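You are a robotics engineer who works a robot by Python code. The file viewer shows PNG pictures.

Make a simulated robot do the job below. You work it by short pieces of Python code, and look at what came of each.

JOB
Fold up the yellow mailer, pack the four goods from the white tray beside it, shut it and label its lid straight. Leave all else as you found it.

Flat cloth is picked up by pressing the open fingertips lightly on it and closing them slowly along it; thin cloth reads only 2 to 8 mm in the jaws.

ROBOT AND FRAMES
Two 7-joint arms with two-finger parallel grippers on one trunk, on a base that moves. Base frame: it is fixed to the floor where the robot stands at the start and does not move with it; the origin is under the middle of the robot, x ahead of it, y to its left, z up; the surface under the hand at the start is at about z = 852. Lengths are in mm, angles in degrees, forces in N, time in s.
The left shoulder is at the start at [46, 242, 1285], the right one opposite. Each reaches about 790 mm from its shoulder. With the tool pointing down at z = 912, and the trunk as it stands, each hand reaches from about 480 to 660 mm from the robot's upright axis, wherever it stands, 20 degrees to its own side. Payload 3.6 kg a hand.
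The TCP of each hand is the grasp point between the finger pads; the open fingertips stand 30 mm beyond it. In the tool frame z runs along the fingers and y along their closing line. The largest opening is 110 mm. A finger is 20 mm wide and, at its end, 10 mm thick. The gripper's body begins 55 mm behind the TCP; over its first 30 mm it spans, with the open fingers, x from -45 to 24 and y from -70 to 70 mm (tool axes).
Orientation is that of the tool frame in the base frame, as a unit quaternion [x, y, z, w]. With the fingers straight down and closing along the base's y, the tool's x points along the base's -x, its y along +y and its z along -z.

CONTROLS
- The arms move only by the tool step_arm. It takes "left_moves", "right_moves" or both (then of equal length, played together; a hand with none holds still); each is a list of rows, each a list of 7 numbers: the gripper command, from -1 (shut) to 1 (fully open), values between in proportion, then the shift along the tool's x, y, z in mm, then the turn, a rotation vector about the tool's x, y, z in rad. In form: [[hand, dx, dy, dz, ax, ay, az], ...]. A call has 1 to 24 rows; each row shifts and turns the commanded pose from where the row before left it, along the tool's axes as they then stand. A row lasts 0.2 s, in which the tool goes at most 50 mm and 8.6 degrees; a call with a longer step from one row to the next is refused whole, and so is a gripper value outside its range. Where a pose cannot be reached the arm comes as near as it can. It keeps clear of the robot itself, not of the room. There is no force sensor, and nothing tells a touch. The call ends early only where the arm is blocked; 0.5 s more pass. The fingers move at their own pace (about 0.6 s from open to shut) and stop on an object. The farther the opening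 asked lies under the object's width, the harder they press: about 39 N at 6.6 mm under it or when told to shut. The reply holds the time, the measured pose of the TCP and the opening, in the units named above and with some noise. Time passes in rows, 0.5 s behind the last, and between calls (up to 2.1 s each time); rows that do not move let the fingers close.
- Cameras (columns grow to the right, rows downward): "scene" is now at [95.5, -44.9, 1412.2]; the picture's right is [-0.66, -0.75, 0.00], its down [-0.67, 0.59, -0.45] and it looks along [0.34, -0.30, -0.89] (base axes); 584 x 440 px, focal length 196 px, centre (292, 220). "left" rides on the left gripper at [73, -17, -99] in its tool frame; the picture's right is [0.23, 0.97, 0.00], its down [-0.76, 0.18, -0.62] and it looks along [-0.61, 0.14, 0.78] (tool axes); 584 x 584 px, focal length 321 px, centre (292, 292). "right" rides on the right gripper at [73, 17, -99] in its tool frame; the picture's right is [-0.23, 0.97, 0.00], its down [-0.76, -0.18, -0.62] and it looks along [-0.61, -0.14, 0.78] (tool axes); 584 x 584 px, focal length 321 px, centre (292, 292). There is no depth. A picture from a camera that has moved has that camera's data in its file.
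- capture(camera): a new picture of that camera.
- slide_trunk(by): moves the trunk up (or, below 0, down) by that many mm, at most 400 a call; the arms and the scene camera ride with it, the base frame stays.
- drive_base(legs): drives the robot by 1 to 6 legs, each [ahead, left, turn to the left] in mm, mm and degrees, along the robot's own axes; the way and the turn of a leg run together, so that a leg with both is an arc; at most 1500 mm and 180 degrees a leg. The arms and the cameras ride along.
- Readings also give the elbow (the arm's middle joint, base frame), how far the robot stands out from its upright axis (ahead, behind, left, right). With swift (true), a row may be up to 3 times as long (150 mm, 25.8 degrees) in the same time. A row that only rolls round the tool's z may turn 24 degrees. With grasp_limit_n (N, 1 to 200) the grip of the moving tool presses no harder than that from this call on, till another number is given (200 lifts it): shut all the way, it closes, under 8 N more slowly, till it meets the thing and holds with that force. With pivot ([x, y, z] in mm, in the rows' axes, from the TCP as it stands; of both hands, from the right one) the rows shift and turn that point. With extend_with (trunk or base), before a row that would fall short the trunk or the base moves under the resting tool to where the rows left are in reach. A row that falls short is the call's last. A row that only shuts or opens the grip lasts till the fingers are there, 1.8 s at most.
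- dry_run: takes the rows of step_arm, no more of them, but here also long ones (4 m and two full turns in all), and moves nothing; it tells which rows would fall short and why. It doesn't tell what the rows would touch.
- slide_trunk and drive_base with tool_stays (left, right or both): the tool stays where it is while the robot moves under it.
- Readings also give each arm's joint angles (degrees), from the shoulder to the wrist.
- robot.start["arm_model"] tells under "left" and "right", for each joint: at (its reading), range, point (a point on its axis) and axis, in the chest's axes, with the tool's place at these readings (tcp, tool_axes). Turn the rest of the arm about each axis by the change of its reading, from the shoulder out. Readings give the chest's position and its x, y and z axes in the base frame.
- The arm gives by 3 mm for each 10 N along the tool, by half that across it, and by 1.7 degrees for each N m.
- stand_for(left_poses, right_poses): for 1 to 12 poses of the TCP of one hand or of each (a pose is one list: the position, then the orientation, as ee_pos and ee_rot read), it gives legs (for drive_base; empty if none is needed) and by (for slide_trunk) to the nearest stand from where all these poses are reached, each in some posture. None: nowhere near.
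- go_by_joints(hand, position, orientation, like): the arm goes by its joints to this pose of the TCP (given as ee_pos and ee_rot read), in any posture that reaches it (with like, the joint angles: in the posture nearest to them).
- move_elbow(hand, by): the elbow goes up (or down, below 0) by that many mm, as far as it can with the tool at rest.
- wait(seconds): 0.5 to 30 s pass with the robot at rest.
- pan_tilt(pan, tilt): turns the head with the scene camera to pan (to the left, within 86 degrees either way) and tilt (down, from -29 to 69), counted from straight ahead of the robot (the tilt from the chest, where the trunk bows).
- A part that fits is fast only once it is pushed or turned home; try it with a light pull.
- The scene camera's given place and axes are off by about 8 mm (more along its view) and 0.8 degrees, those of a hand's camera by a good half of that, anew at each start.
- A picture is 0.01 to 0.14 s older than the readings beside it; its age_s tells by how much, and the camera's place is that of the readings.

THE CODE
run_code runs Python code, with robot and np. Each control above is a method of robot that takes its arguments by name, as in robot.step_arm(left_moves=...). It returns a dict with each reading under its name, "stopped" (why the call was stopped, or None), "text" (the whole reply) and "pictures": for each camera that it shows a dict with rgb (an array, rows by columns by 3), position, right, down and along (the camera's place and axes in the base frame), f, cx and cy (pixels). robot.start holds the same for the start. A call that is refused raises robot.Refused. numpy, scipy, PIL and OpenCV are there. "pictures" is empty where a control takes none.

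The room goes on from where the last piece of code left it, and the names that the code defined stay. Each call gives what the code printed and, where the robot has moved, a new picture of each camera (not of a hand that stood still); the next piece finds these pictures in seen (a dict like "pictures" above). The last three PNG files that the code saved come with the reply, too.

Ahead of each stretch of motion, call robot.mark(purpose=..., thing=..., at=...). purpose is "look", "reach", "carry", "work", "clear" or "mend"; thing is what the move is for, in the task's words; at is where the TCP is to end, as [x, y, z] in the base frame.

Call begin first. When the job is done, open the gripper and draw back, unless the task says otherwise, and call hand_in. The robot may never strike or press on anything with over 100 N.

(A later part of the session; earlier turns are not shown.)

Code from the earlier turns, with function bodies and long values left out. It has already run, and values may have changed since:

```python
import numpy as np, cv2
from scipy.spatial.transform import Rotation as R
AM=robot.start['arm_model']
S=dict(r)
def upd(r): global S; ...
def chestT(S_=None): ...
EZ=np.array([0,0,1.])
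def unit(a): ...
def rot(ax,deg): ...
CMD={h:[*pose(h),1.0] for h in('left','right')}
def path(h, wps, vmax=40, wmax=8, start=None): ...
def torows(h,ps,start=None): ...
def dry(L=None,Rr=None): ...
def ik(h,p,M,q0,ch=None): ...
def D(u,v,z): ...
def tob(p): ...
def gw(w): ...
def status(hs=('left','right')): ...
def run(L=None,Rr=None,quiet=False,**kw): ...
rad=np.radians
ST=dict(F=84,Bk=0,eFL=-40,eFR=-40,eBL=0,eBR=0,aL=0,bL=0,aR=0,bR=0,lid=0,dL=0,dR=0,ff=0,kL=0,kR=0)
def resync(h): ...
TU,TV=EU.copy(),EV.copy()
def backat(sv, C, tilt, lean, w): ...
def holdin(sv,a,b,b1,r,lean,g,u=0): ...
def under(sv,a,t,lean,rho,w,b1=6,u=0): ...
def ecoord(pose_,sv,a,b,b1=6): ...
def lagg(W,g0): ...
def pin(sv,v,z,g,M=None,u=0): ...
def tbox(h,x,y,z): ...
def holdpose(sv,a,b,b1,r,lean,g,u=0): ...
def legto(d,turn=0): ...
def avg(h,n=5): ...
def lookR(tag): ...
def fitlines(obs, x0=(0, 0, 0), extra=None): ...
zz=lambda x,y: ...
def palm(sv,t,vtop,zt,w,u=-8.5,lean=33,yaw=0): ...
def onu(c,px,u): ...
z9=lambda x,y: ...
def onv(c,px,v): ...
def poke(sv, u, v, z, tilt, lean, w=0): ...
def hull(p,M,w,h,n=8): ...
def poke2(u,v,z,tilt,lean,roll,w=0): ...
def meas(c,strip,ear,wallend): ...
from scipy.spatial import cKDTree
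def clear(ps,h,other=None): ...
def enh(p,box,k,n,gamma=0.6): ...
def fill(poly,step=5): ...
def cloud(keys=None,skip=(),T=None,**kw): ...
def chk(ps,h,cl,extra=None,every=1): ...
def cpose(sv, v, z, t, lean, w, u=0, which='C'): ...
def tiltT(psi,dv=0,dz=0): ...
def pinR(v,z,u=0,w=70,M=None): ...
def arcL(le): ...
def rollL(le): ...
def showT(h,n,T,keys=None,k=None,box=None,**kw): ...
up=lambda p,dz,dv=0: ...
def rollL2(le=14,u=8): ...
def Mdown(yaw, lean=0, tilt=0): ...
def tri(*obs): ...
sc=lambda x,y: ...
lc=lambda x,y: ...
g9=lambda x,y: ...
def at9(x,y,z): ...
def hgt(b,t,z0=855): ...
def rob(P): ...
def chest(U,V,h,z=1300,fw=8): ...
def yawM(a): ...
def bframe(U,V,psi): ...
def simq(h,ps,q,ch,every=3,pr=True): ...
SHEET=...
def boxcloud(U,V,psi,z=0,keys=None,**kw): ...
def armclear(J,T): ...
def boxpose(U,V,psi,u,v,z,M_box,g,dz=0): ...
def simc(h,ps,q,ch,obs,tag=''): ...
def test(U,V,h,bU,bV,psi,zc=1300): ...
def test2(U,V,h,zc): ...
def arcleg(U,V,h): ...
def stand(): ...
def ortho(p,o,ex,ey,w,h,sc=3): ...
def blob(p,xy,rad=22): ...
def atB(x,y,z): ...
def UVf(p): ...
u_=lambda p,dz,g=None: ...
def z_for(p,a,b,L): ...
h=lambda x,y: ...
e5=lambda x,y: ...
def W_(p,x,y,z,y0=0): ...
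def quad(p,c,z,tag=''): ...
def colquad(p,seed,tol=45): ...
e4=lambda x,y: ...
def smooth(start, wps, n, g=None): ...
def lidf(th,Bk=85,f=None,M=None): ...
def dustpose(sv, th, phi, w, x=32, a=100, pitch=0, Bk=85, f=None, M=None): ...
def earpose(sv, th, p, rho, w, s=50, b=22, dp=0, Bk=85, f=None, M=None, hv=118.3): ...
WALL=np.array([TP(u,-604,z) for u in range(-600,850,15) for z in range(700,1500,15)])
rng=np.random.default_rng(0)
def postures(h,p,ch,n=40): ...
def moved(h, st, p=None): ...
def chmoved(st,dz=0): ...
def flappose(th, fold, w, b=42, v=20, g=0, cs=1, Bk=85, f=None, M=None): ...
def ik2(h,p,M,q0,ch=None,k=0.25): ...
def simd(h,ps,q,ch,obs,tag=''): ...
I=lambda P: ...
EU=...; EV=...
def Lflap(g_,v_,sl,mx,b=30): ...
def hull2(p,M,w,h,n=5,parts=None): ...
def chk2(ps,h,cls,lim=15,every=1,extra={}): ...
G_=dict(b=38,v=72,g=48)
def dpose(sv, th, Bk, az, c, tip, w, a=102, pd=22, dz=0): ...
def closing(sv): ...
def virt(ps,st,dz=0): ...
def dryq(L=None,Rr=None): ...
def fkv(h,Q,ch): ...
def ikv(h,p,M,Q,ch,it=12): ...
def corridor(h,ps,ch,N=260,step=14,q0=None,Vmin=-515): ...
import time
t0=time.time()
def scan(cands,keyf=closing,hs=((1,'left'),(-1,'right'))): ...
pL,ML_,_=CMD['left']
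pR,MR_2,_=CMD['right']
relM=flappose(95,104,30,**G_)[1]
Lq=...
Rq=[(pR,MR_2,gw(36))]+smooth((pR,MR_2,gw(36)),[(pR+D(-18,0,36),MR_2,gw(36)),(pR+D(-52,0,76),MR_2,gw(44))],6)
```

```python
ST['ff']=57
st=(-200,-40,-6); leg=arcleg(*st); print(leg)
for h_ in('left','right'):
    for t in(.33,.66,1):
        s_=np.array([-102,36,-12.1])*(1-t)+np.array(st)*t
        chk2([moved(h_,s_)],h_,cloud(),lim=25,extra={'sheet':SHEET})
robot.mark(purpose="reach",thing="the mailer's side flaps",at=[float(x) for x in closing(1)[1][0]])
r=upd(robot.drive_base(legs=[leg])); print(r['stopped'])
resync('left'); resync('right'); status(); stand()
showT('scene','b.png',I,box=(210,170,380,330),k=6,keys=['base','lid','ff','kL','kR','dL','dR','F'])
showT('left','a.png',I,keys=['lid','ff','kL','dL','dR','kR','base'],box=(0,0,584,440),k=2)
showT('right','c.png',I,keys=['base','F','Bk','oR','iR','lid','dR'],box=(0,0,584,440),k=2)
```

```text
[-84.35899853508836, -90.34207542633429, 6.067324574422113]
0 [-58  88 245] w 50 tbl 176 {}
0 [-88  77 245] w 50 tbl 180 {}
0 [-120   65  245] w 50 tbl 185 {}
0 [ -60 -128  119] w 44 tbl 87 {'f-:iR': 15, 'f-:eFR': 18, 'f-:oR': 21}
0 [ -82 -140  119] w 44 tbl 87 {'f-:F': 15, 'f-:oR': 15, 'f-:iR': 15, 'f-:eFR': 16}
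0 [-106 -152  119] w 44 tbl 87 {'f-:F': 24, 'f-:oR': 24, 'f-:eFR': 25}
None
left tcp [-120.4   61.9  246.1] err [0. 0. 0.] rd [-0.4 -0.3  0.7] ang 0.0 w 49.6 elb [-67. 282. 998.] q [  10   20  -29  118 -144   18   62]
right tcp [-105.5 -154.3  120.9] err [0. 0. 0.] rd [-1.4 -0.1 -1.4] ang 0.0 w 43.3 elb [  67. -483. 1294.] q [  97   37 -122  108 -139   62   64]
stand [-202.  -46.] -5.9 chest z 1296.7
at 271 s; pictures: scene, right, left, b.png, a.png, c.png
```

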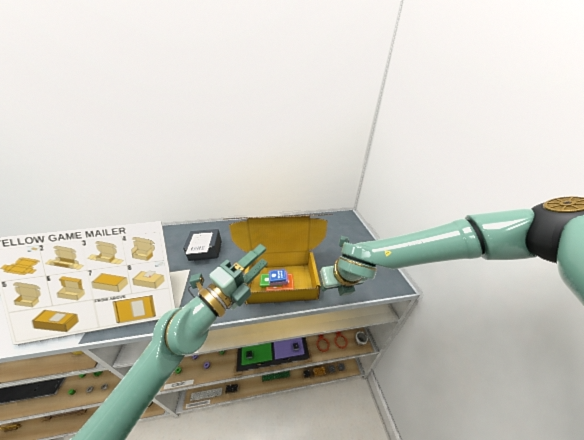

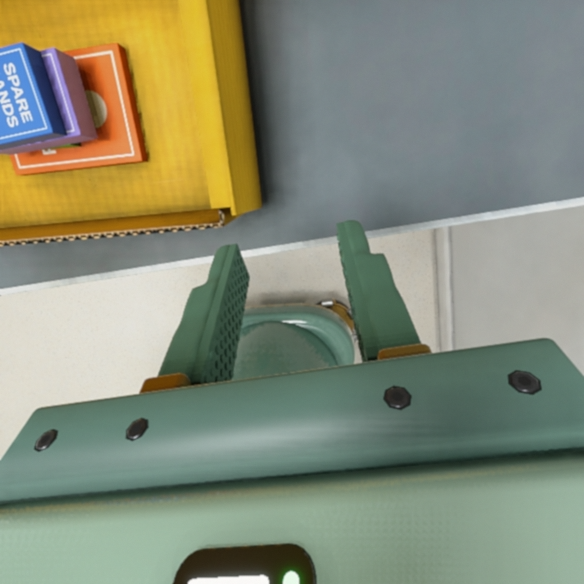

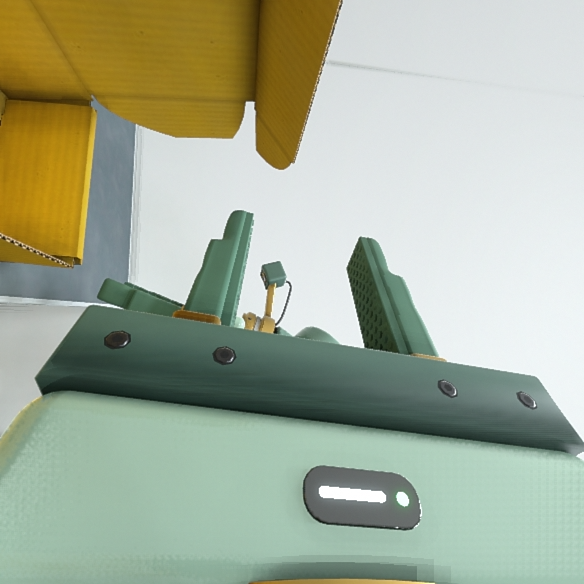

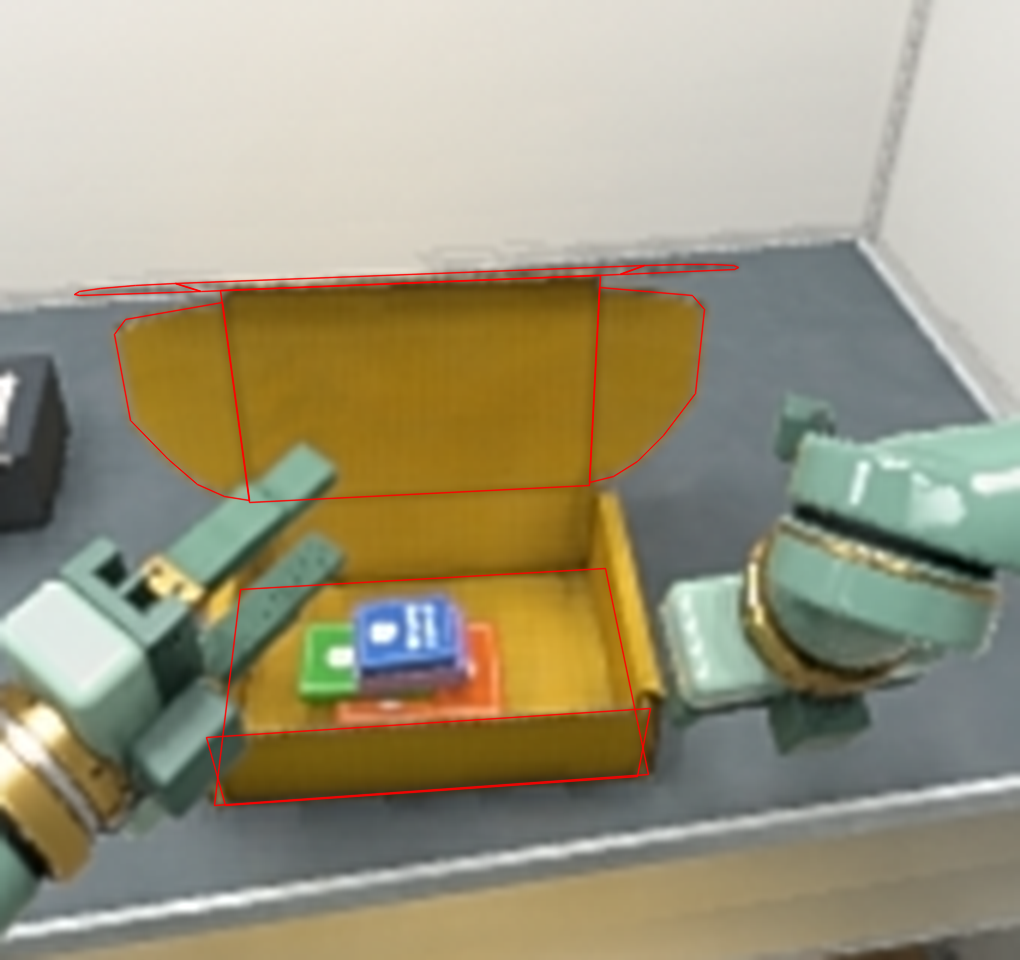

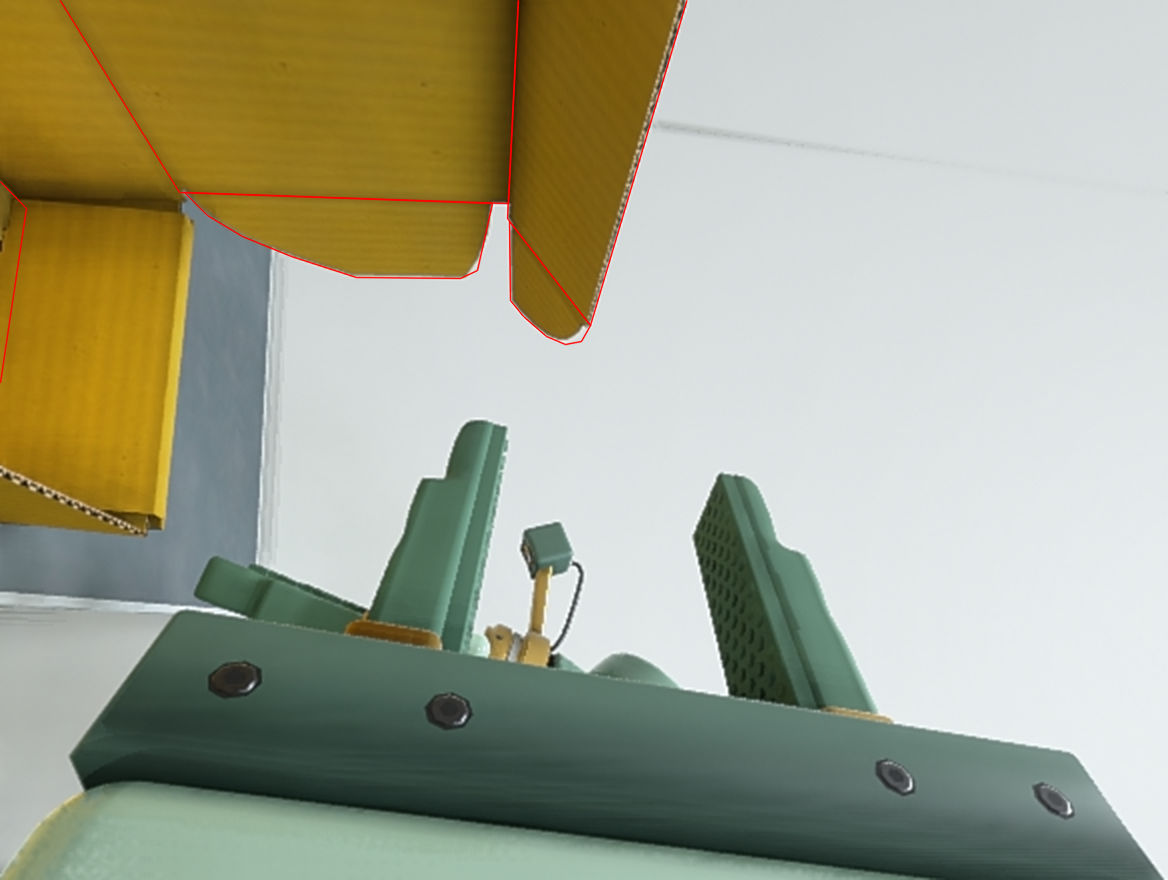

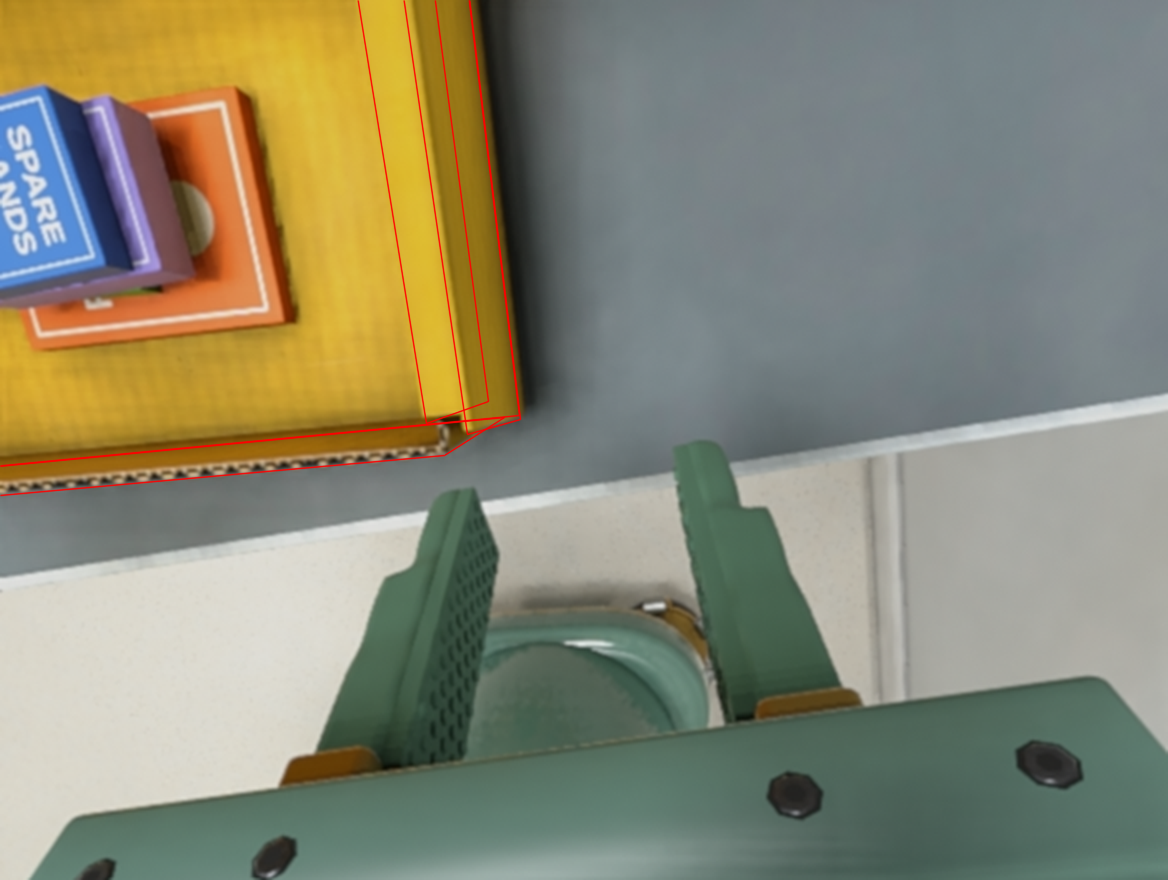

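```python
ch=chestT(); clb=cloud(); BOXB=np.concatenate(list(clb.values())); QT={}
for sv,h_ in((1,'left'),(-1,'right')):
    ks=closing(sv); ps=[ks[0]]+path(h_,ks[1:],start=ks[0],vmax=15,wmax=3)
    outs,i=corridor(h_,ps,ch,step=12)
    sig,v,cst,T_,E=outs[0]; QT[h_]=T_
    print(h_,'margin',v); print(np.c_[T_[::10].round().astype(int),np.array([UVf(e) for e in E[::10]]).round().astype(int)])
    q0=np.array(S[h_+'_joint angles']); Q=q0+(T_[0]-q0)*np.linspace(0,1,11)[:,None]
    pp,MM,pts,_=fkv(h_,Q,ch); Tb=cKDTree(BOXB); Ts=cKDTree(SHEET)
    for p,M,J in zip(pp,MM,pts):
        H=hull(p,M,60,h_); print('   ',tob(p).round(),'box',round(Tb.query(H)[0].min()),'sheet',round(Ts.query(H)[0].min()),armclear(J,Ts),'elb',UVf(J[3]).round(),'zmin',round(H[:,2].min()-852))
    print(dryq(*((ks,None) if sv>0 else (None,ks)))[:200])
```

```text
left margin 30.50717013182357
[[  88   43 -111   79   -1   10  -94  133  357 1262]
 [  82   34 -105   80    8  -20  -85  149  316 1231]
 [  74   27  -95   88   22  -72  -67  152  279 1193]
 [  61   23  -97   91   -5  -90  -45  127  263 1132]
 [  52   26 -101   93  -17  -99  -48   95  282 1098]
 [  52   34 -110  103  -19 -112  -68   83  323 1108]
 [  58   36 -113  110  -15 -115  -98   95  332 1130]
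 [  68   34 -116  106   -8 -111 -114  125  320 1167]
 [  62   34 -109  104  -11 -105  -93  111  319 1143]
 [  58   32 -105  103  -12 -101  -69  103  311 1125]
 [  52   30  -98  102  -13  -98  -48   92  300 1104]
 [  43   28 -100   97  -13  -96  -40   61  291 1069]
 [  35   24 -103   88  -28 -106  -27   27  278 1039]]
    [-122.   61.  248.] box 128 sheet 194 247 elb [ -66.  279. 1002.] zmin 168
    [-127.   20.  249.] box 131 sheet 216 248 elb [ -28.  284. 1014.] zmin 172
    [-132.   -9.  244.] box 128 sheet 231 244 elb [   6.  289. 1031.] zmin 175
    [-134.  -26.  234.] box 118 sheet 220 234 elb [  38.  295. 1053.] zmin 172
    [-128.  -30.  220.] box 104 sheet 207 221 elb [  65.  302. 1077.] zmin 163
    [-115.  -23.  205.] box 88 sheet 189 205 elb [  88.  309. 1105.] zmin 155
    [-93.  -3. 192.] box 77 sheet 168 185 elb [ 107.  317. 1135.] zmin 150
    [-64.  28. 184.] box 55 sheet 144 160 elb [ 121.  326. 1166.] zmin 147
    [-29.  71. 182.] box 37 sheet 121 129 elb [ 130.  336. 1198.] zmin 149
    [  9. 125. 190.] box 33 sheet 90 99 elb [ 134.  346. 1231.] zmin 161
    [ 45. 188. 208.] box 16 sheet 48 62 elb [ 133.  357. 1262.] zmin 184
every row is in reach
right margin 29.633042343451848
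[[  90   45 -114   78    6   13 -102   36 -515 1268]
 [  81   38 -104   81    9  -18  -89   57 -484 1230]
 [  72   31  -93   90   20  -70  -69   67 -452 1190]
 [  60   28  -95   93   -7  -88  -47   44 -433 1130]
 [  53   30 -102   95  -18  -98  -47   15 -444 1105]
 [  53   38 -111  104  -21 -111  -66   -7 -480 1116]
 [  61   40 -117  111  -14 -116  -94    8 -489 1144]
 [  69   38 -117  108  -10 -109 -114   32 -486 1174]
 [  62   38 -110  106  -13 -103  -92   20 -482 1150]
 [  56   37 -103  105  -16  -98  -70   10 -474 1127]
 [  52   34  -98  104  -15  -96  -48    5 -461 1109]
 [  44   32 -101   99  -14  -95  -39  -20 -446 1076]
 [  35   28 -102   90  -30 -105  -26  -50 -426 1045]]
    [-108. -154.  121.] box 27 sheet 446 489 elb [  67. -482. 1294.] zmin 89
    [-120. -150.  113.] box 31 sheet 443 492 elb [  65. -486. 1291.] zmin 79
    [-127. -141.  112.] box 37 sheet 436 496 elb [  62. -489. 1288.] zmin 74
    [-127. -130.  117.] box 31 sheet 426 499 elb [  59. -492. 1286.] zmin 75
    [-119. -119.  128.] box 18 sheet 417 504 elb [  56. -496. 1283.] zmin 83
    [-103. -111.  142.] box 22 sheet 411 510 elb [  53. -499. 1280.] zmin 96
    [ -79. -110.  158.] box 39 sheet 409 518 elb [  50. -502. 1278.] zmin 114
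    [ -49. -116.  174.] box 36 sheet 414 529 elb [  46. -505. 1275.] zmin 134
    [ -17. -131.  189.] box 48 sheet 428 544 elb [  43. -509. 1273.] zmin 153
    [  15. -156.  200.] box 28 sheet 451 562 elb [  40. -512. 1270.] zmin 171
    [  45. -188.  208.] box 16 sheet 484 583 elb [  36. -515. 1268.] zmin 184
every row is in reach
at 271 s; pictures: scene
```

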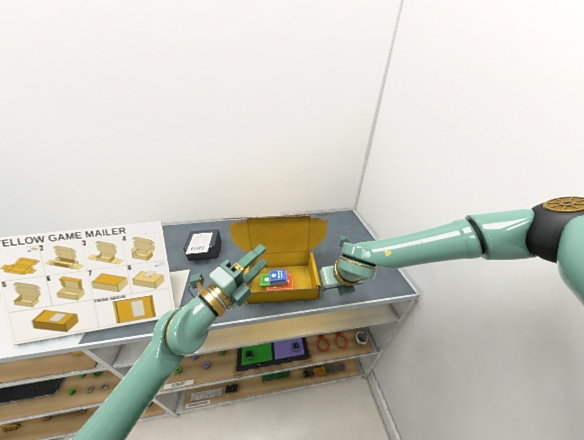

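```python
def closing(sv):
    s2=dpose(sv,94,86,45,25,5,64); s1=(s2[0]-48*s2[1][:,2],s2[1],s2[2])
    return [(s1[0]-45*EU-sv*12*EV,s1[1],s1[2]),s1,s2,dpose(sv,93,87,67,25,6,44),dpose(sv,92,88,90,25,8,44),dpose(sv,92,88,92,0,32,0),
       dpose(sv,70,90,92,0,32,0),dpose(sv,47,90,92,0,32,0,pd=43),
       earpose(sv,47,-7,45,40,s=70,b=85,Bk=90),earpose(sv,47,-7,0,40,b=70,Bk=90),earpose(sv,47,-7,0,0,Bk=90),earpose(sv,47,-2,45,0,Bk=90),earpose(sv,45,3,90,0,Bk=90),
       earpose(sv,22,14,90,0,Bk=90),earpose(sv,0,14,90,0,Bk=90),earpose(sv,0,-15,90,0,Bk=90,dp=-15),earpose(sv,0,0,90,20,Bk=90,b=75)]
for sv,h_ in((1,'left'),(-1,'right')):
    ks=closing(sv)
    for nm,dp_,Rm_ in(('nom',0*EU,np.eye(3)),('up15',0*EU,rot(EV,-15)),('out15',0*EU,rot(EZ,sv*15)),('back30',-30*EU,np.eye(3)),('in30',-sv*30*EV,np.eye(3)),('both',-20*EU,rot(EZ,sv*20)@rot(EV,-20))):
        k2=ks[:4]+[(p+dp_,Rm_@M,g) for p,M,g in ks[4:]]
        print(h_,nm,dryq(*((k2,None) if sv>0 else (None,k2)))[:170])
r=robot.dry_run(left_moves=torows('left',closing(1)[:3])); print(r.keys())
```

```text
left nom every row is in reach
left up15 every row is in reach
left out15 every row is in reach
left back30 every row is in reach
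left in30 every row is in reach
left both every row is in reach
right nom right hand would fall short: row 5, 6, 7, 8, 9, 10, 11, 12, 13, 14, 15, 16, 17 (row 5: joint 5 at its end (1 is at the shoulder); short by 21.0 mm and 22.0 degrees; anoth
right up15 right hand would fall short: row 5, 6, 7, 8, 9, 10, 11, 12, 13, 14, 15, 16, 17 (row 5: joint 5 at its end (1 is at the shoulder); short by 21.0 mm and 28.0 degrees; anoth
right out15 right hand would fall short: row 5, 6, 7, 8, 9, 10, 11, 12, 13, 14, 15, 16, 17 (row 5: joint 5 at its end (1 is at the shoulder); short by 21.0 mm and 37.0 degrees; anoth
right back30 right hand would fall short: row 5, 6, 7, 8, 9, 10, 11, 12, 13, 14, 15, 16, 17 (row 5: joint 5 at its end (1 is at the shoulder); short by 48.0 mm and 22.0 degrees; anoth
right in30 right hand would fall short: row 5, 6, 7, 8, 9, 10, 11, 12, 13, 14, 15, 16, 17 (row 5: joint 5 at its end (1 is at the shoulder); short by 44.0 mm and 22.0 degrees; anoth
right both right hand would fall short: row 5, 6, 7, 8, 9, 10, 11, 12, 13, 14, 15, 16, 17 (row 5: joint 5 at its end (1 is at the shoulder); short by 39.0 mm and 48.0 degrees; anoth
dict_keys(['stopped', 'text', 'every row is in reach', 'pictures'])
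at 271 s; pictures: scene
```

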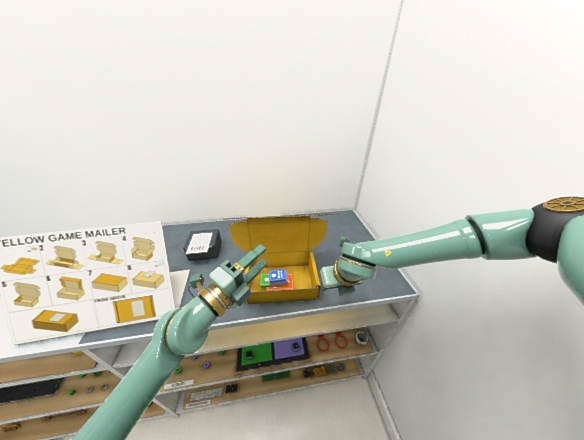

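```python
def closing(sv,pd0=8,az0=58):
    s2=dpose(sv,94,86,45,25,5,64,pd=pd0); s1=(s2[0]-48*s2[1][:,2],s2[1],s2[2])
    return [(s1[0]-50*EU-sv*12*EV,dpose(sv,94,86,az0,25,5,64,pd=pd0)[1],s1[2]),s1,s2,dpose(sv,93,87,67,25,6,44,pd=pd0+3),dpose(sv,92,88,90,25,8,44,pd=pd0+6),dpose(sv,92,88,92,0,32,0),
       dpose(sv,70,90,92,0,32,0),dpose(sv,47,90,92,0,32,0,pd=43),
       earpose(sv,47,-7,45,40,s=70,b=85,Bk=90),earpose(sv,47,-7,0,40,b=70,Bk=90),earpose(sv,47,-7,0,0,Bk=90),earpose(sv,47,-2,45,0,Bk=90),earpose(sv,45,3,90,0,Bk=90),
       earpose(sv,22,14,90,0,Bk=90),earpose(sv,0,14,90,0,Bk=90),earpose(sv,0,-15,90,0,Bk=90,dp=-15),earpose(sv,0,0,90,20,Bk=90,b=75)]
for pd0 in(0,6,12):
  for az0 in(45,52,60,68):
    o=[]
    for sv,h_ in((1,'left'),(-1,'right')):
        ks=closing(sv,pd0,az0); s=''
        for nm,dp_,Rm_ in(('nom',0*EU,np.eye(3)),('both',-20*EU,rot(EZ,sv*20)@rot(EV,-20))):
            k2=ks[:4]+[(p+dp_,Rm_@M,g) for p,M,g in ks[4:]]
            t=dryq(*((k2,None) if sv>0 else (None,k2))); s+='Y' if t.startswith('every') else 'n'+t.split('row ')[1][:2]
        o.append(s)
    print(pd0,az0,o)
```

```text
0 45 ['YY', 'YY']
0 52 ['YY', 'n1 n1 ']
0 60 ['YY', 'n1,n1,']
0 68 ['YY', 'n1,n1,']
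6 45 ['YY', 'YY']
6 52 ['YY', 'n1 n1 ']
6 60 ['YY', 'n1,n1,']
6 68 ['YY', 'n1,n1,']
12 45 ['YY', 'YY']
12 52 ['YY', 'YY']
12 60 ['YY', 'n1 n1 ']
12 68 ['n1 n1 ', 'n1,n1,']
at 271 s; pictures: scene
```

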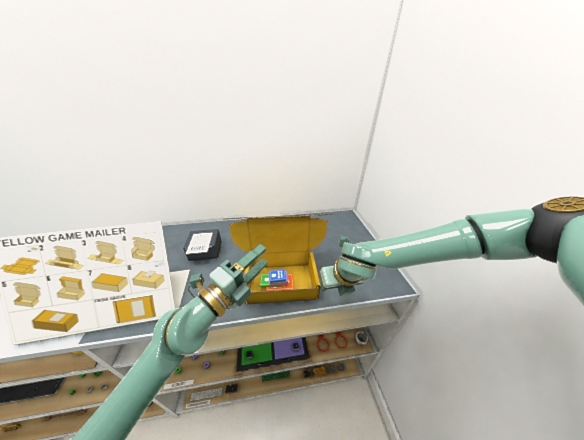

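```python
KL=closing(1,6,45); KR=closing(-1,6,45)
Lq=smooth(tuple(CMD['left']),KL[:2],18); Rq=smooth(tuple(CMD['right']),KR[:2],18)
chk2(Lq,'left',clb,lim=30,every=3,extra={'sheet':SHEET}); chk2(Rq,'right',clb,lim=30,every=2)
simd('left',Lq,S['left_joint angles'],None,{'sheet':SHEET}); simd('right',Rq,S['right_joint angles'],None,{'wall':WALL})
print(dryq(Lq[1::2]+KL[2:],Rq[1::2]+KR[2:])[:300]); ok=dry(Lq,Rq)
print(S['stands out'])
```

```text
max step 20 deg 7.8
max step 18 deg 6.8
0 [-120   63  245] w 50 tbl 186 {}
3 [-110   81  234] w 52 tbl 174 {}
6 [-88 115 212] w 56 tbl 153 {}
9 [-54 147 195] w 60 tbl 152 {}
12 [ -4 171 186] w 64 tbl 150 {}
15 [ 40 182 185] w 64 tbl 150 {'f-:dL': 15}
17 [ 48 184 186] w 64 tbl 150 {'f-:dL': 14}
0 [-105 -154  122] w 44 tbl 90 {'f-:F': 26, 'f-:oR': 26, 'f-:eFR': 27, 'f-:iR': 29}
2 [-100 -155  128] w 46 tbl 96 {}
4 [ -90 -156  142] w 49 tbl 108 {}
6 [ -74 -157  158] w 53 tbl 126 {}
8 [ -55 -160  171] w 57 tbl 143 {}
10 [ -30 -165  181] w 61 tbl 157 {}
12 [   3 -173  186] w 64 tbl 150 {}
14 [  31 -179  186] w 64 tbl 150 {'f+:dR': 19}
16 [  47 -183  186] w 64 tbl 150 {'f+:dR': 14}
17 [  48 -184  186] w 64 tbl 150 {'f+:dR': 14}
 18 e 0.1 q [   9   20 -103   72 -141  -25   20] [  75   50  -28  117 -116   19   57] dq 8.0 end [  75   41 -103   72 -120  -25   35] elb [ 125  349 1206] {'sheet': [41, 34]}
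 18 e 0.2 q [  52   37 -121   71 -163  -28   32] [  96   55  -71  113 -125   63   63] dq 17.0 end [  75   43 -103   71 -125  -28   41] elb [  30 -506 1209] {'wall': [5, 103]}
every row is in reach
dry 18 every row is in reach
[533.0, 323.0, 405.0, 483.0]
at 271 s; pictures: scene
```

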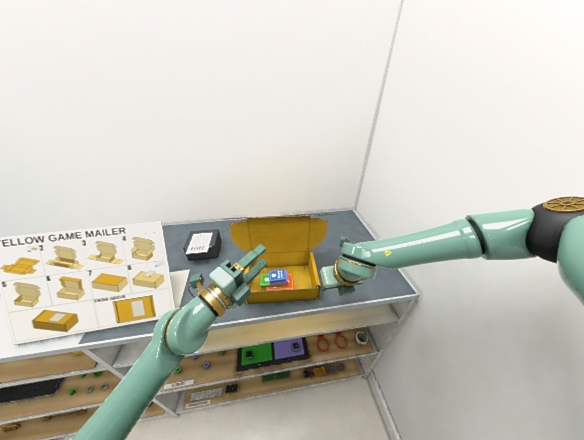

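```python
def ease(n,r=0.3):
    x=np.linspace(0,1,400); v=np.minimum(1,np.minimum(x,1-x)/r); c=np.cumsum(v); c/=c[-1]; return np.interp(np.arange(1,n+1)/n,x,c)
def jpath(h,q1,goal,n,ch=None,bulge=None):
    ch=ch or chestT(); q0=np.array(S[h+'_joint angles']); q1,e,_=ik(h,goal[0],goal[1],q1,ch); t=ease(n)
    pp,MM,pts,_=fkv(h,q0+(q1-q0)*np.r_[0,t][:,None],ch); p0,M0,g0=CMD[h]
    dp_=p0-pp[0]; dr=R.from_matrix(M0@MM[0].T).as_rotvec(); out=[]
    for i,x in enumerate(t):
        out.append((pp[i+1]+dp_*(1-x)+(0 if bulge is None else bulge*np.sin(np.pi*x)),R.from_rotvec(dr*(1-x)).as_matrix()@MM[i+1],g0+(goal[2]-g0)*x))
    out[-1]=goal; P=[CMD[h]]+out
    print('q1',q1.round(),'step',round(max(np.linalg.norm(a[0]-b[0]) for a,b in zip(P,P[1:]))),round(max(np.degrees(R.from_matrix(a[1].T@b[1]).magnitude()) for a,b in zip(P,P[1:])),1))
    return out
def elbV(h,ps,f=ik2):
    q=S[h+'_joint angles'];o=[];w=[]
    for p in ps:
        q,e,J=f(h,p[0],p[1],q,None); o.append(round(UVf(J[3])[1]))
        a=unit(J[5]-J[1]); c=J[1]+a*((J[3]-J[1])@a); rr=np.linalg.norm(J[3]-c); w.append(round(UVf(c)[1]-rr*np.sqrt(1-(a@np.array(TV))**2)))
    print('elbow V',o,'\nworst  ',w,q.round())
Rq=jpath('right',[85,43,-112,71,-125,-28,41],KR[1],18)
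chk2(Rq,'right',clb,lim=30,every=2); elbV('right',Rq); elbV('right',Rq,ik)
print(dryq(Lq[1::2]+KL[2:],Rq[1::2]+KR[2:])[:300]); ok=dry(Lq,Rq)
elbV('right',Rq+path('right',KR[2:],start=KR[1]))
```

```text
q1 [  77.   43. -107.   71. -120.  -29.   39.] step 16 5.9
0 [-104 -153  121] w 44 tbl 88 {'f-:F': 25, 'f-:oR': 25, 'f-:eFR': 26, 'f-:iR': 27}
2 [ -92 -146  119] w 45 tbl 86 {'f-:oR': 20, 'f-:F': 21, 'f-:eFR': 22, 'f-:iR': 22}
4 [ -69 -135  119] w 48 tbl 83 {'f-:iR': 19, 'f-:F': 23, 'f-:eFR': 23, 'f-:oR': 24}
6 [ -39 -126  125] w 51 tbl 87 {'f+:oR': 22}
8 [ -10 -126  135] w 54 tbl 98 {'f+:oR': 29}
10 [  15 -136  149] w 57 tbl 116 {'f+:dR': 27}
12 [  34 -153  166] w 60 tbl 139 {'f+:dR': 6}
14 [  45 -172  178] w 63 tbl 147 {'f+:dR': 4}
16 [  48 -182  185] w 64 tbl 149 {'f+:dR': 13}
17 [  48 -184  186] w 64 tbl 150 {'f+:dR': 14}
elbow V [-484, -486, -488, -490, -493, -495, -497, -498, -499, -500, -499, -493, -495, -497, -500, -501, -502, -503] 
worst   [-500, -500, -500, -500, -500, -500, -500, -500, -501, -502, -502, -503, -504, -505, -506, -506, -507, -507] [  80.   42. -112.   71. -113.  -32.   37.]
elbow V [-482, -483, -484, -486, -488, -490, -492, -493, -494, -496, -497, -499, -501, -503, -504, -505, -506, -506] 
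worst   [-500, -500, -500, -500, -500, -500, -500, -500, -501, -502, -502, -503, -504, -505, -506, -506, -507, -507] [  74.   43. -102.   71. -127.  -27.   42.]
every row is in reach
dry 18 every row is in reach
elbow V [-484, -486, -488, -490, -493, -495, -497, -498, -499, -500, -499, -493, -495, -497, -500, -501, -502, -503, -483, -461, -478, -483, -482, -475, -464, -449, -444, -437, -438, -436, -431, -428, -424, -435, -446, -456, -467, -477, -487, -490, -493, -495, -498, -500, -502, -499, -495, -492, -490, -488, -485, -483, -481, -476, -471, -466, -461, -456, -451, -454, -456, -449, -441, -426, -406, -415, -422] 
worst   [-500, -500, -500, -500, -500, -500, -500, -500, -501, -502, -502, -503, -504, -505, -506, -506, -507, -507, -488, -466, -478, -483, -482, -475, -464, -449, -444, -438, -438, -436, -431, -428, -424, -435, -446, -457, -467, -478, -488, -491, -493, -496, -499, -501, -504, -500, -496, -493, -490, -488, -486, -483, -482, -477, -473, -469, -466, -462, -459, -462, -464, -456, -446, -431, -410, -420, -427] [ 20.  29. -82.  90. -49. -88. -38.]
at 271 s; pictures: scene
```

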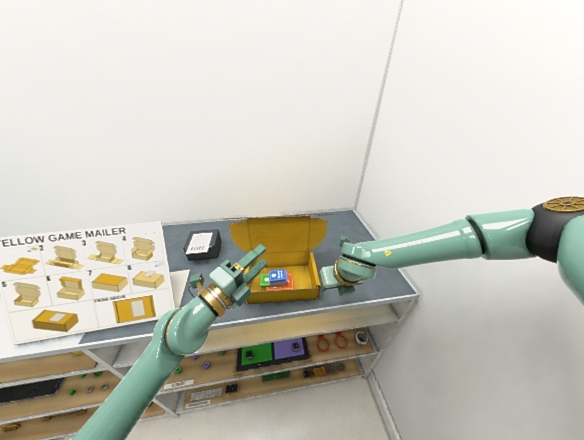

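```python
gR=(KR[1][0]-5*EU-3*EV,KR[1][1],KR[1][2])
Rq=jpath('right',[85,43,-112,71,-125,-28,41],gR,18,bulge=D(-12,-12,12))
chk2(Rq[8:],'right',clb,lim=30); elbV('right',Rq)
t=dryq(Lq[1::2]+KL[2:],Rq[1::2]+KR[2:]); print(t[:300]); ok=dry(Lq,Rq) and t.startswith('every')
```

```text
q1 [  77.   44. -107.   73. -119.  -29.   38.] step 15 5.9
0 [ -26 -139  147] w 54 tbl 110 {}
1 [ -13 -143  153] w 56 tbl 118 {}
2 [   0 -148  159] w 57 tbl 126 {}
3 [  12 -154  166] w 59 tbl 136 {'f+:dR': 29}
4 [  23 -162  172] w 60 tbl 145 {'f+:dR': 18}
5 [  32 -170  177] w 62 tbl 149 {'f+:dR': 12}
6 [  37 -177  181] w 63 tbl 149 {'f+:dR': 13}
7 [  41 -182  184] w 63 tbl 149 {'f+:dR': 14}
8 [  43 -186  185] w 64 tbl 150 {'f+:dR': 17}
9 [  43 -187  186] w 64 tbl 150 {'f+:dR': 18}
elbow V [-484, -488, -491, -496, -501, -506, -511, -514, -516, -517, -516, -509, -508, -508, -507, -507, -507, -507] 
worst   [-501, -502, -503, -505, -508, -511, -514, -516, -517, -518, -518, -517, -516, -514, -513, -512, -511, -511] [  79.   43. -111.   73. -114.  -31.   36.]
every row is in reach
dry 18 every row is in reach
at 271 s; pictures: scene
```

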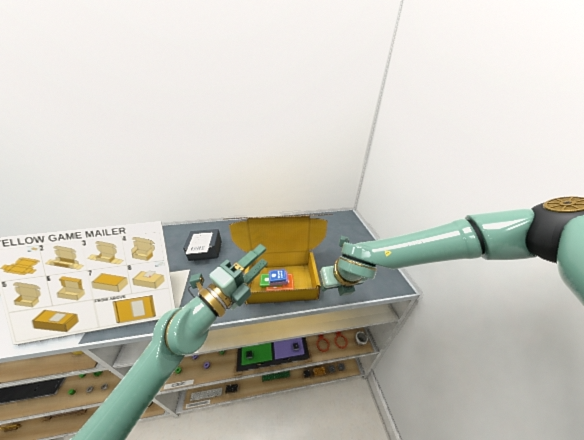

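```python
Rq=jpath('right',[85,43,-112,71,-125,-28,41],gR,18,bulge=D(-13,-7,12))
t=dryq(Lq[1::2]+KL[2:],Rq[1::2]+KR[2:]); print(t[:200])
if t.startswith('every') and dry(Lq,Rq):
    robot.mark(purpose="reach",thing="the mailer's side flaps",at=[float(x) for x in KL[2][0]])
    run(Lq,Rq); print(S['stands out'])
    ks_=['lid','ff','kL','dL','dR','kR','oL','oR','iL','iR']
    showT('left','a.png',I,keys=ks_,box=(0,0,584,440),k=2)
    showT('right','b.png',I,keys=ks_,box=(0,0,584,440),k=2)
    print(dryq(KL[2:],KR[2:])[:300])
```

```text
q1 [  77.   44. -107.   73. -119.  -29.   38.] step 16 5.9
every row is in reach
dry 18 every row is in reach
left tcp [ 47.9 183.5 185.2] err [-0.6 -0.1 -0.3] rd [-1.8 -1.6 -0.4] ang 0.4 w 64.0 elb [ 112.  354. 1187.] q [  68   42  -91   73 -138  -20   44]
right tcp [  42.8 -185.1  185.2] err [-0.7  1.6 -0.4] rd [-0.8  0.5  1.1] ang 0.3 w 63.2 elb [  18. -511. 1201.] q [  70   45  -96   74 -134  -25   45]
[687.0, 323.0, 493.0, 509.0]
every row is in reach
at 275 s; pictures: scene, right, left, a.png, b.png
```

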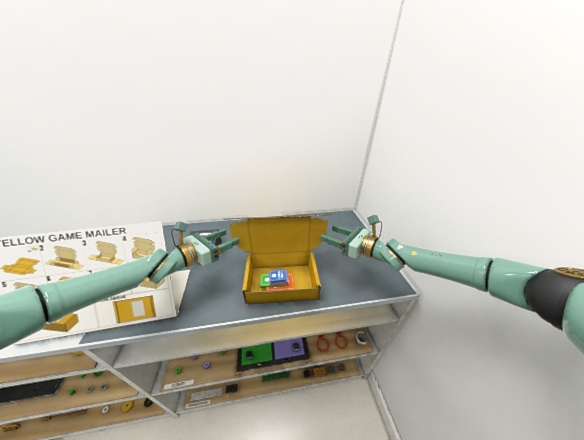

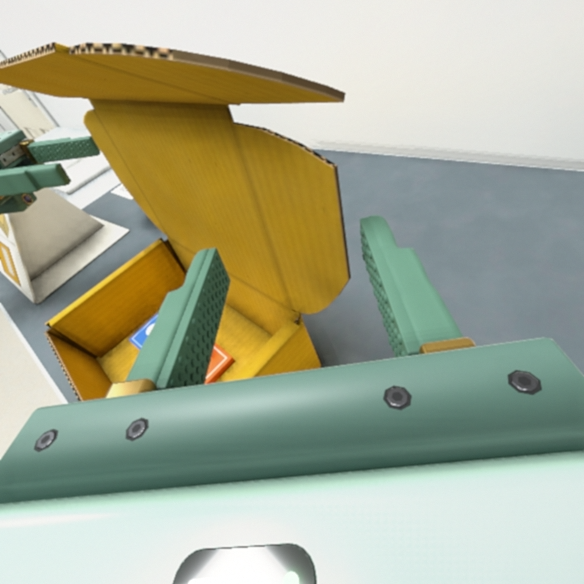

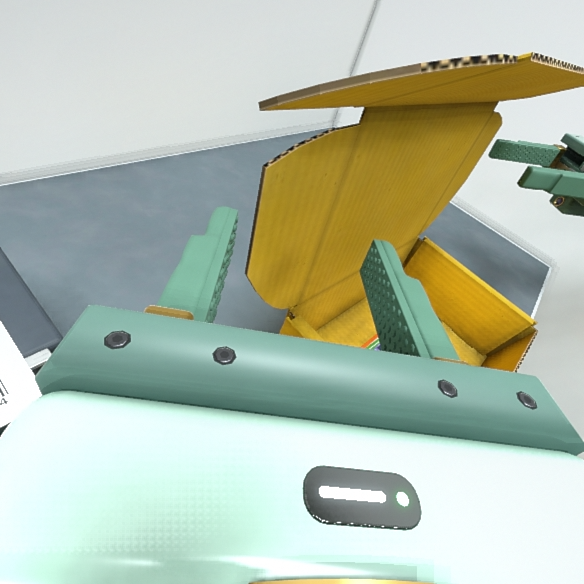

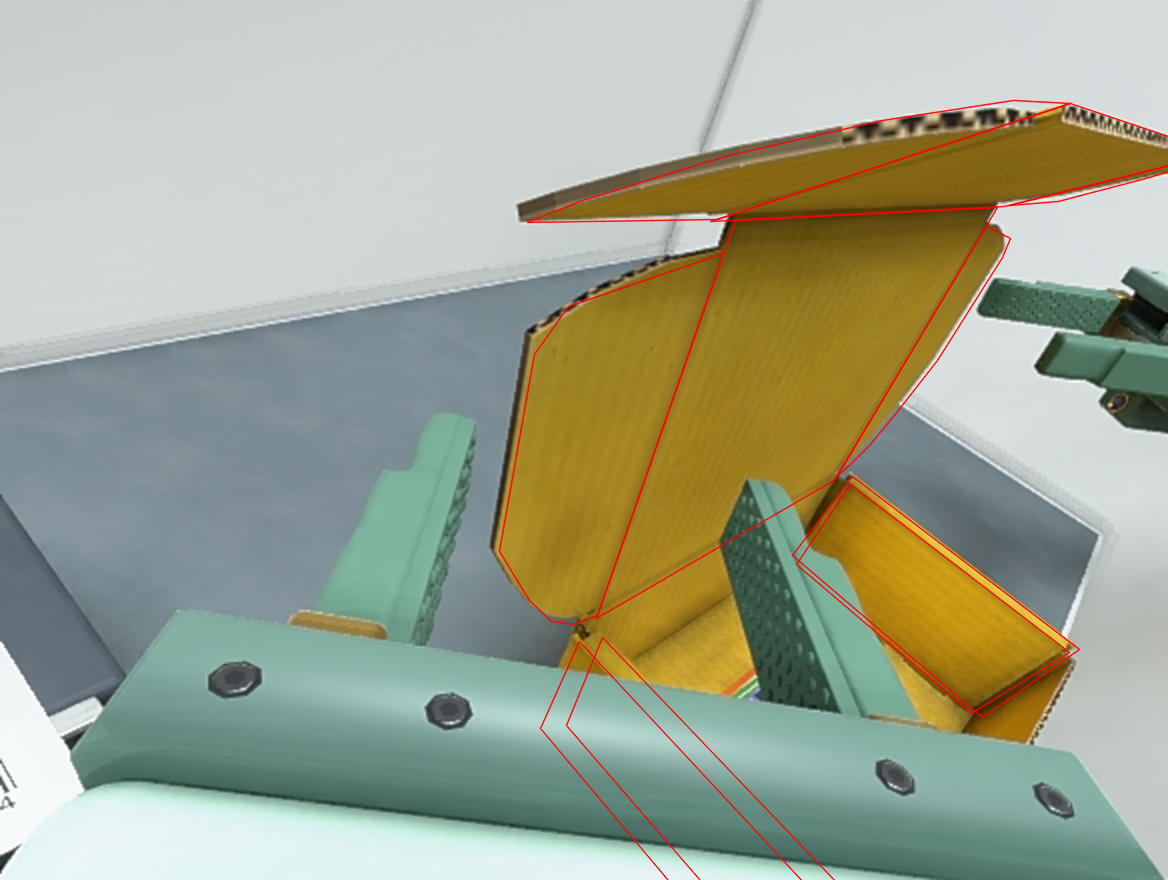

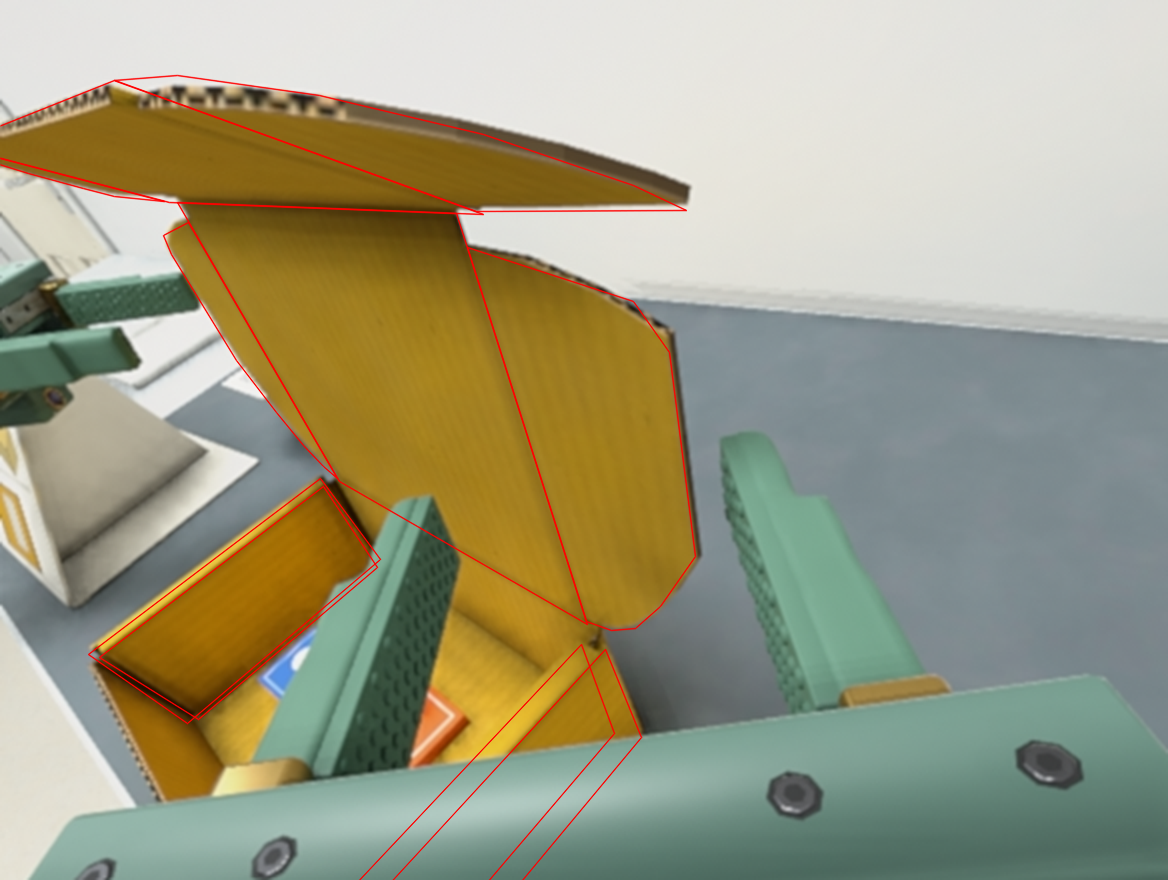

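```python
def dseq(sv):
    def P(th,Bk,az,c,tip,w,pd,rad_,dz): return dpose(sv,th,Bk,az,c,tip,w,a=110-(rad_-tip-14)*np.tan(rad(pd)),pd=pd,dz=dz)
    s2=P(94.5,85.5,45,25,5,62,6,46,0)
    A=path('left' if sv>0 else 'right',[s2+(3,)])
    Bq=[P(94.5-2.5*t,85.5+2.5*t,45+45*t,25,5+3*t,w,6+6*t,46,-1*t) for t,w in zip([.08,.22,.38,.54,.70,.86,1],[52,46,44,44,44,44,44])]
    C=[]
    for t in (.25,.5,.75,1):
        c=25*(1-t); edge=np.sqrt(63**2-(c+21.2)**2)
        C.append(P(92-1*t,88+1*t,90+3*t,c,8+(edge-42.8),44,12+9*t,edge,-1-.5*t))
    fin=P(91,89,94,0,27,0,22,63,-1.5)
    return A,Bq+C+[(fin[0],fin[1],gw(22)),(fin[0],fin[1],-1)]
AL,FL=dseq(1); AR,FR=dseq(-1)
phis=[0,0,0,1,8,15,22,29,36,43,50,57,65,73,83,94]
cls=[cloud(dL=p,dR=p,Bk=b) for p,b in zip(phis,[85]*3+list(np.linspace(85.5,88,7))+[88.3,88.5,88.8,89,89,89])]
chk2(AL+FL,'left',cls,lim=20,extra={'sheet':SHEET})
ok=dry(AL+FL,AR+FR); print(tob(FL[-1][0]),tob(FR[-1][0]))
```

```text
0 [ 60 172 185] w 62 tbl 149 {'f-:dL': 10}
1 [ 72 161 184] w 62 tbl 148 {'f-:dL': 10}
2 [ 84 150 183] w 62 tbl 148 {'f+:lid': 9, 'f+:dL': 9, 'f-:dL': 10}
3 [ 80 149 183] w 52 tbl 149 {'f+:dL': 4, 'f-:dL': 4, 'f+:lid': 5}
4 [ 74 148 184] w 46 tbl 150 {'f-:dL': 2, 'f+:dL': 3, 'f+:lid': 5}
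5 [ 68 146 184] w 44 tbl 151 {'f-:dL': 1, 'f+:dL': 2, 'f+:lid': 6}
6 [ 61 144 184] w 44 tbl 152 {'f-:dL': 1, 'f+:dL': 2, 'f+:lid': 6}
7 [ 55 140 183] w 44 tbl 153 {'f-:dL': 1, 'f+:dL': 2, 'f+:lid': 6}
8 [ 50 136 183] w 44 tbl 154 {'f-:dL': 1, 'f+:dL': 3, 'f+:lid': 6}
9 [ 45 133 183] w 44 tbl 154 {'f-:dL': 1, 'f+:dL': 2, 'f+:lid': 6}
10 [ 38 126 183] w 44 tbl 157 {'f-:dL': 1, 'f+:dL': 10, 'f+:lid': 12}
11 [ 33 119 183] w 44 tbl 159 {'f-:dL': 1, 'f+:lid': 16, 'f+:dL': 17}
12 [ 29 112 182] w 44 tbl 161 {'f-:dL': 1, 'f+:lid': 18}
13 [ 26 105 182] w 44 tbl 161 {'f-:dL': 1}
14 [ 24 104 181] w 22 tbl 160 {'f-:dL': 1, 'f+:dL': 15}
15 [ 24 104 181] w 0 tbl 160 {'f+:dL': 0, 'f-:dL': 0}
dry 16 left hand would fall short: row 8, 9, 10, 11, 12, 13, 14 (row 8: joint 5 at its end (1 is at the shoulder); short by 6.0 mm and 6.0 degrees; another posture of the arm reaches the last pose; with extend_with the robot looks for a place from which the rows are in reach)
[ 23.86154676 103.60515136 181.04970186] [  23.86154676 -103.60515136  181.04970186]
at 275 s; pictures: scene
```

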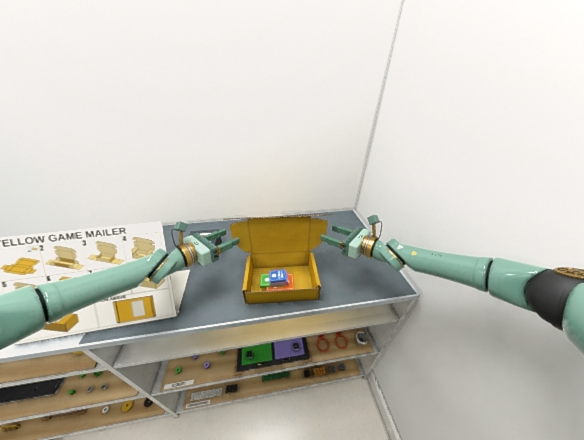

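```python
def dseq(sv,p0=0,p1=8):
    def P(th,Bk,az,c,tip,w,pd,rad_,dz): return dpose(sv,th,Bk,az,c,tip,w,a=110-(rad_-tip-14)*np.tan(rad(pd)),pd=pd,dz=dz)
    s2=P(94.5,85.5,45,25,5,62,p0,46,0)
    A=path('left' if sv>0 else 'right',[s2+(3,)])
    Bq=[P(94.5-2.5*t,85.5+2.5*t,45+45*t,25,5+3*t,w,p0+(p1-p0)*t*t,46,-1*t) for t,w in zip([.08,.22,.38,.54,.70,.86,1],[52,46,44,44,44,44,44])]
    C=[]
    for t in (.25,.5,.75,1):
        c=25*(1-t); edge=np.sqrt(63**2-(c+21.2)**2)
        C.append(P(92-1*t,88+1*t,90+3*t,c,8+(edge-42.8),44,p1+(21-p1)*t,edge,-1-.5*t))
    fin=P(91,89,94,0,27,0,22,63,-1.5)
    return A,Bq+C+[(fin[0],fin[1],gw(22)),(fin[0],fin[1],-1)]
for p0,p1 in((6,12),(3,8),(0,8),(-3,6),(-6,4)):
    AL,FL=dseq(1,p0,p1); AR,FR=dseq(-1,p0,p1)
    print(p0,p1,dryq(AL+FL+[KL[i] for i in(7,8,10,12,13,14,15)],AR+FR+[KR[i] for i in(7,8,10,12,13,14,15)])[:200])
    simd('left',AL+FL,S['left_joint angles'],None,{'sheet':SHEET}); simd('right',AR+FR,S['right_joint angles'],None,{})
```

```text
6 12 left hand would fall short: row 8, 9, 10, 11, 12, 13, 14, 15, 16, 17, 18, 19, 20, 21, 22, 23 (row 8: joint 5 at its end (1 is at the shoulder); short by 6.0 mm and 6.0 degrees; another posture of the 
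 16 e 77.6 q [  18  -23 -101   61 -164  -25  -62] [  74   39   15   86 -121   39   45] dq 41.0 end [  18  -23    7   86 -164   24  -49] elb [ -44   64 1023] {'sheet': [39, 32]}
 16 e 72.5 q [  18  -23 -104   60 -164  -29  -66] [  76   42   20   88 -115   44   47] dq 53.0 end [  18  -23   11   88 -164   27  -51] elb [ -69 -183 1022] {}
3 8 every row is in reach
 16 e 77.6 q [  18  -23  -98   60 -164  -28  -54] [  72   38   11   86 -117   34   43] dq 37.0 end [  18  -23    7   86 -164   24  -49] elb [ -44   64 1023] {'sheet': [36, 29]}
 16 e 72.5 q [  18  -23 -101   59 -164  -32  -57] [  73   42   15   88 -113   33   46] dq 45.0 end [  18  -23   11   88 -164   27  -51] elb [ -69 -183 1022] {}
0 8 every row is in reach
 16 e 77.6 q [  18  -23  -95   58 -164  -31  -53] [  69   38   11   86 -114   29   42] dq 41.0 end [  18  -23    7   86 -164   24  -49] elb [ -44   64 1023] {'sheet': [33, 26]}
 16 e 72.5 q [  18  -23  -98   57 -164  -35  -57] [  71   41   15   88 -111   30   45] dq 47.0 end [  18  -23   11   88 -164   27  -51] elb [ -69 -183 1022] {}
-3 6 every row is in reach
 16 e 77.6 q [  18  -23  -92   56 -164  -34  -52] [  68   38   10   86 -113   24   42] dq 42.0 end [  18  -23    7   86 -164   24  -49] elb [ -44   64 1023] {'sheet': [30, 22]}
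 16 e 72.5 q [  18  -23  -96   56 -164  -38  -55] [ 70  41  14  88 -93  28  44] dq 55.0 end [  18  -23   11   88 -164   27  -51] elb [ -69 -183 1022] {}
-6 4 every row is in reach
 16 e 77.6 q [  18  -23  -90   54 -164  -38  -51] [  67   38    9   86 -102   24   42] dq 39.0 end [  18  -23    7   86 -164   24  -49] elb [ -44   64 1023] {'sheet': [27, 18]}
 16 e 0.1 q [  40   18  -95   53 -129  -77  -96] [ 69  41 -52  93   5 -15  44] dq 43.0 end [ 42  18 -53  93   5 -77 -95] elb [  13 -386 1068] {}
at 275 s; pictures: scene
```

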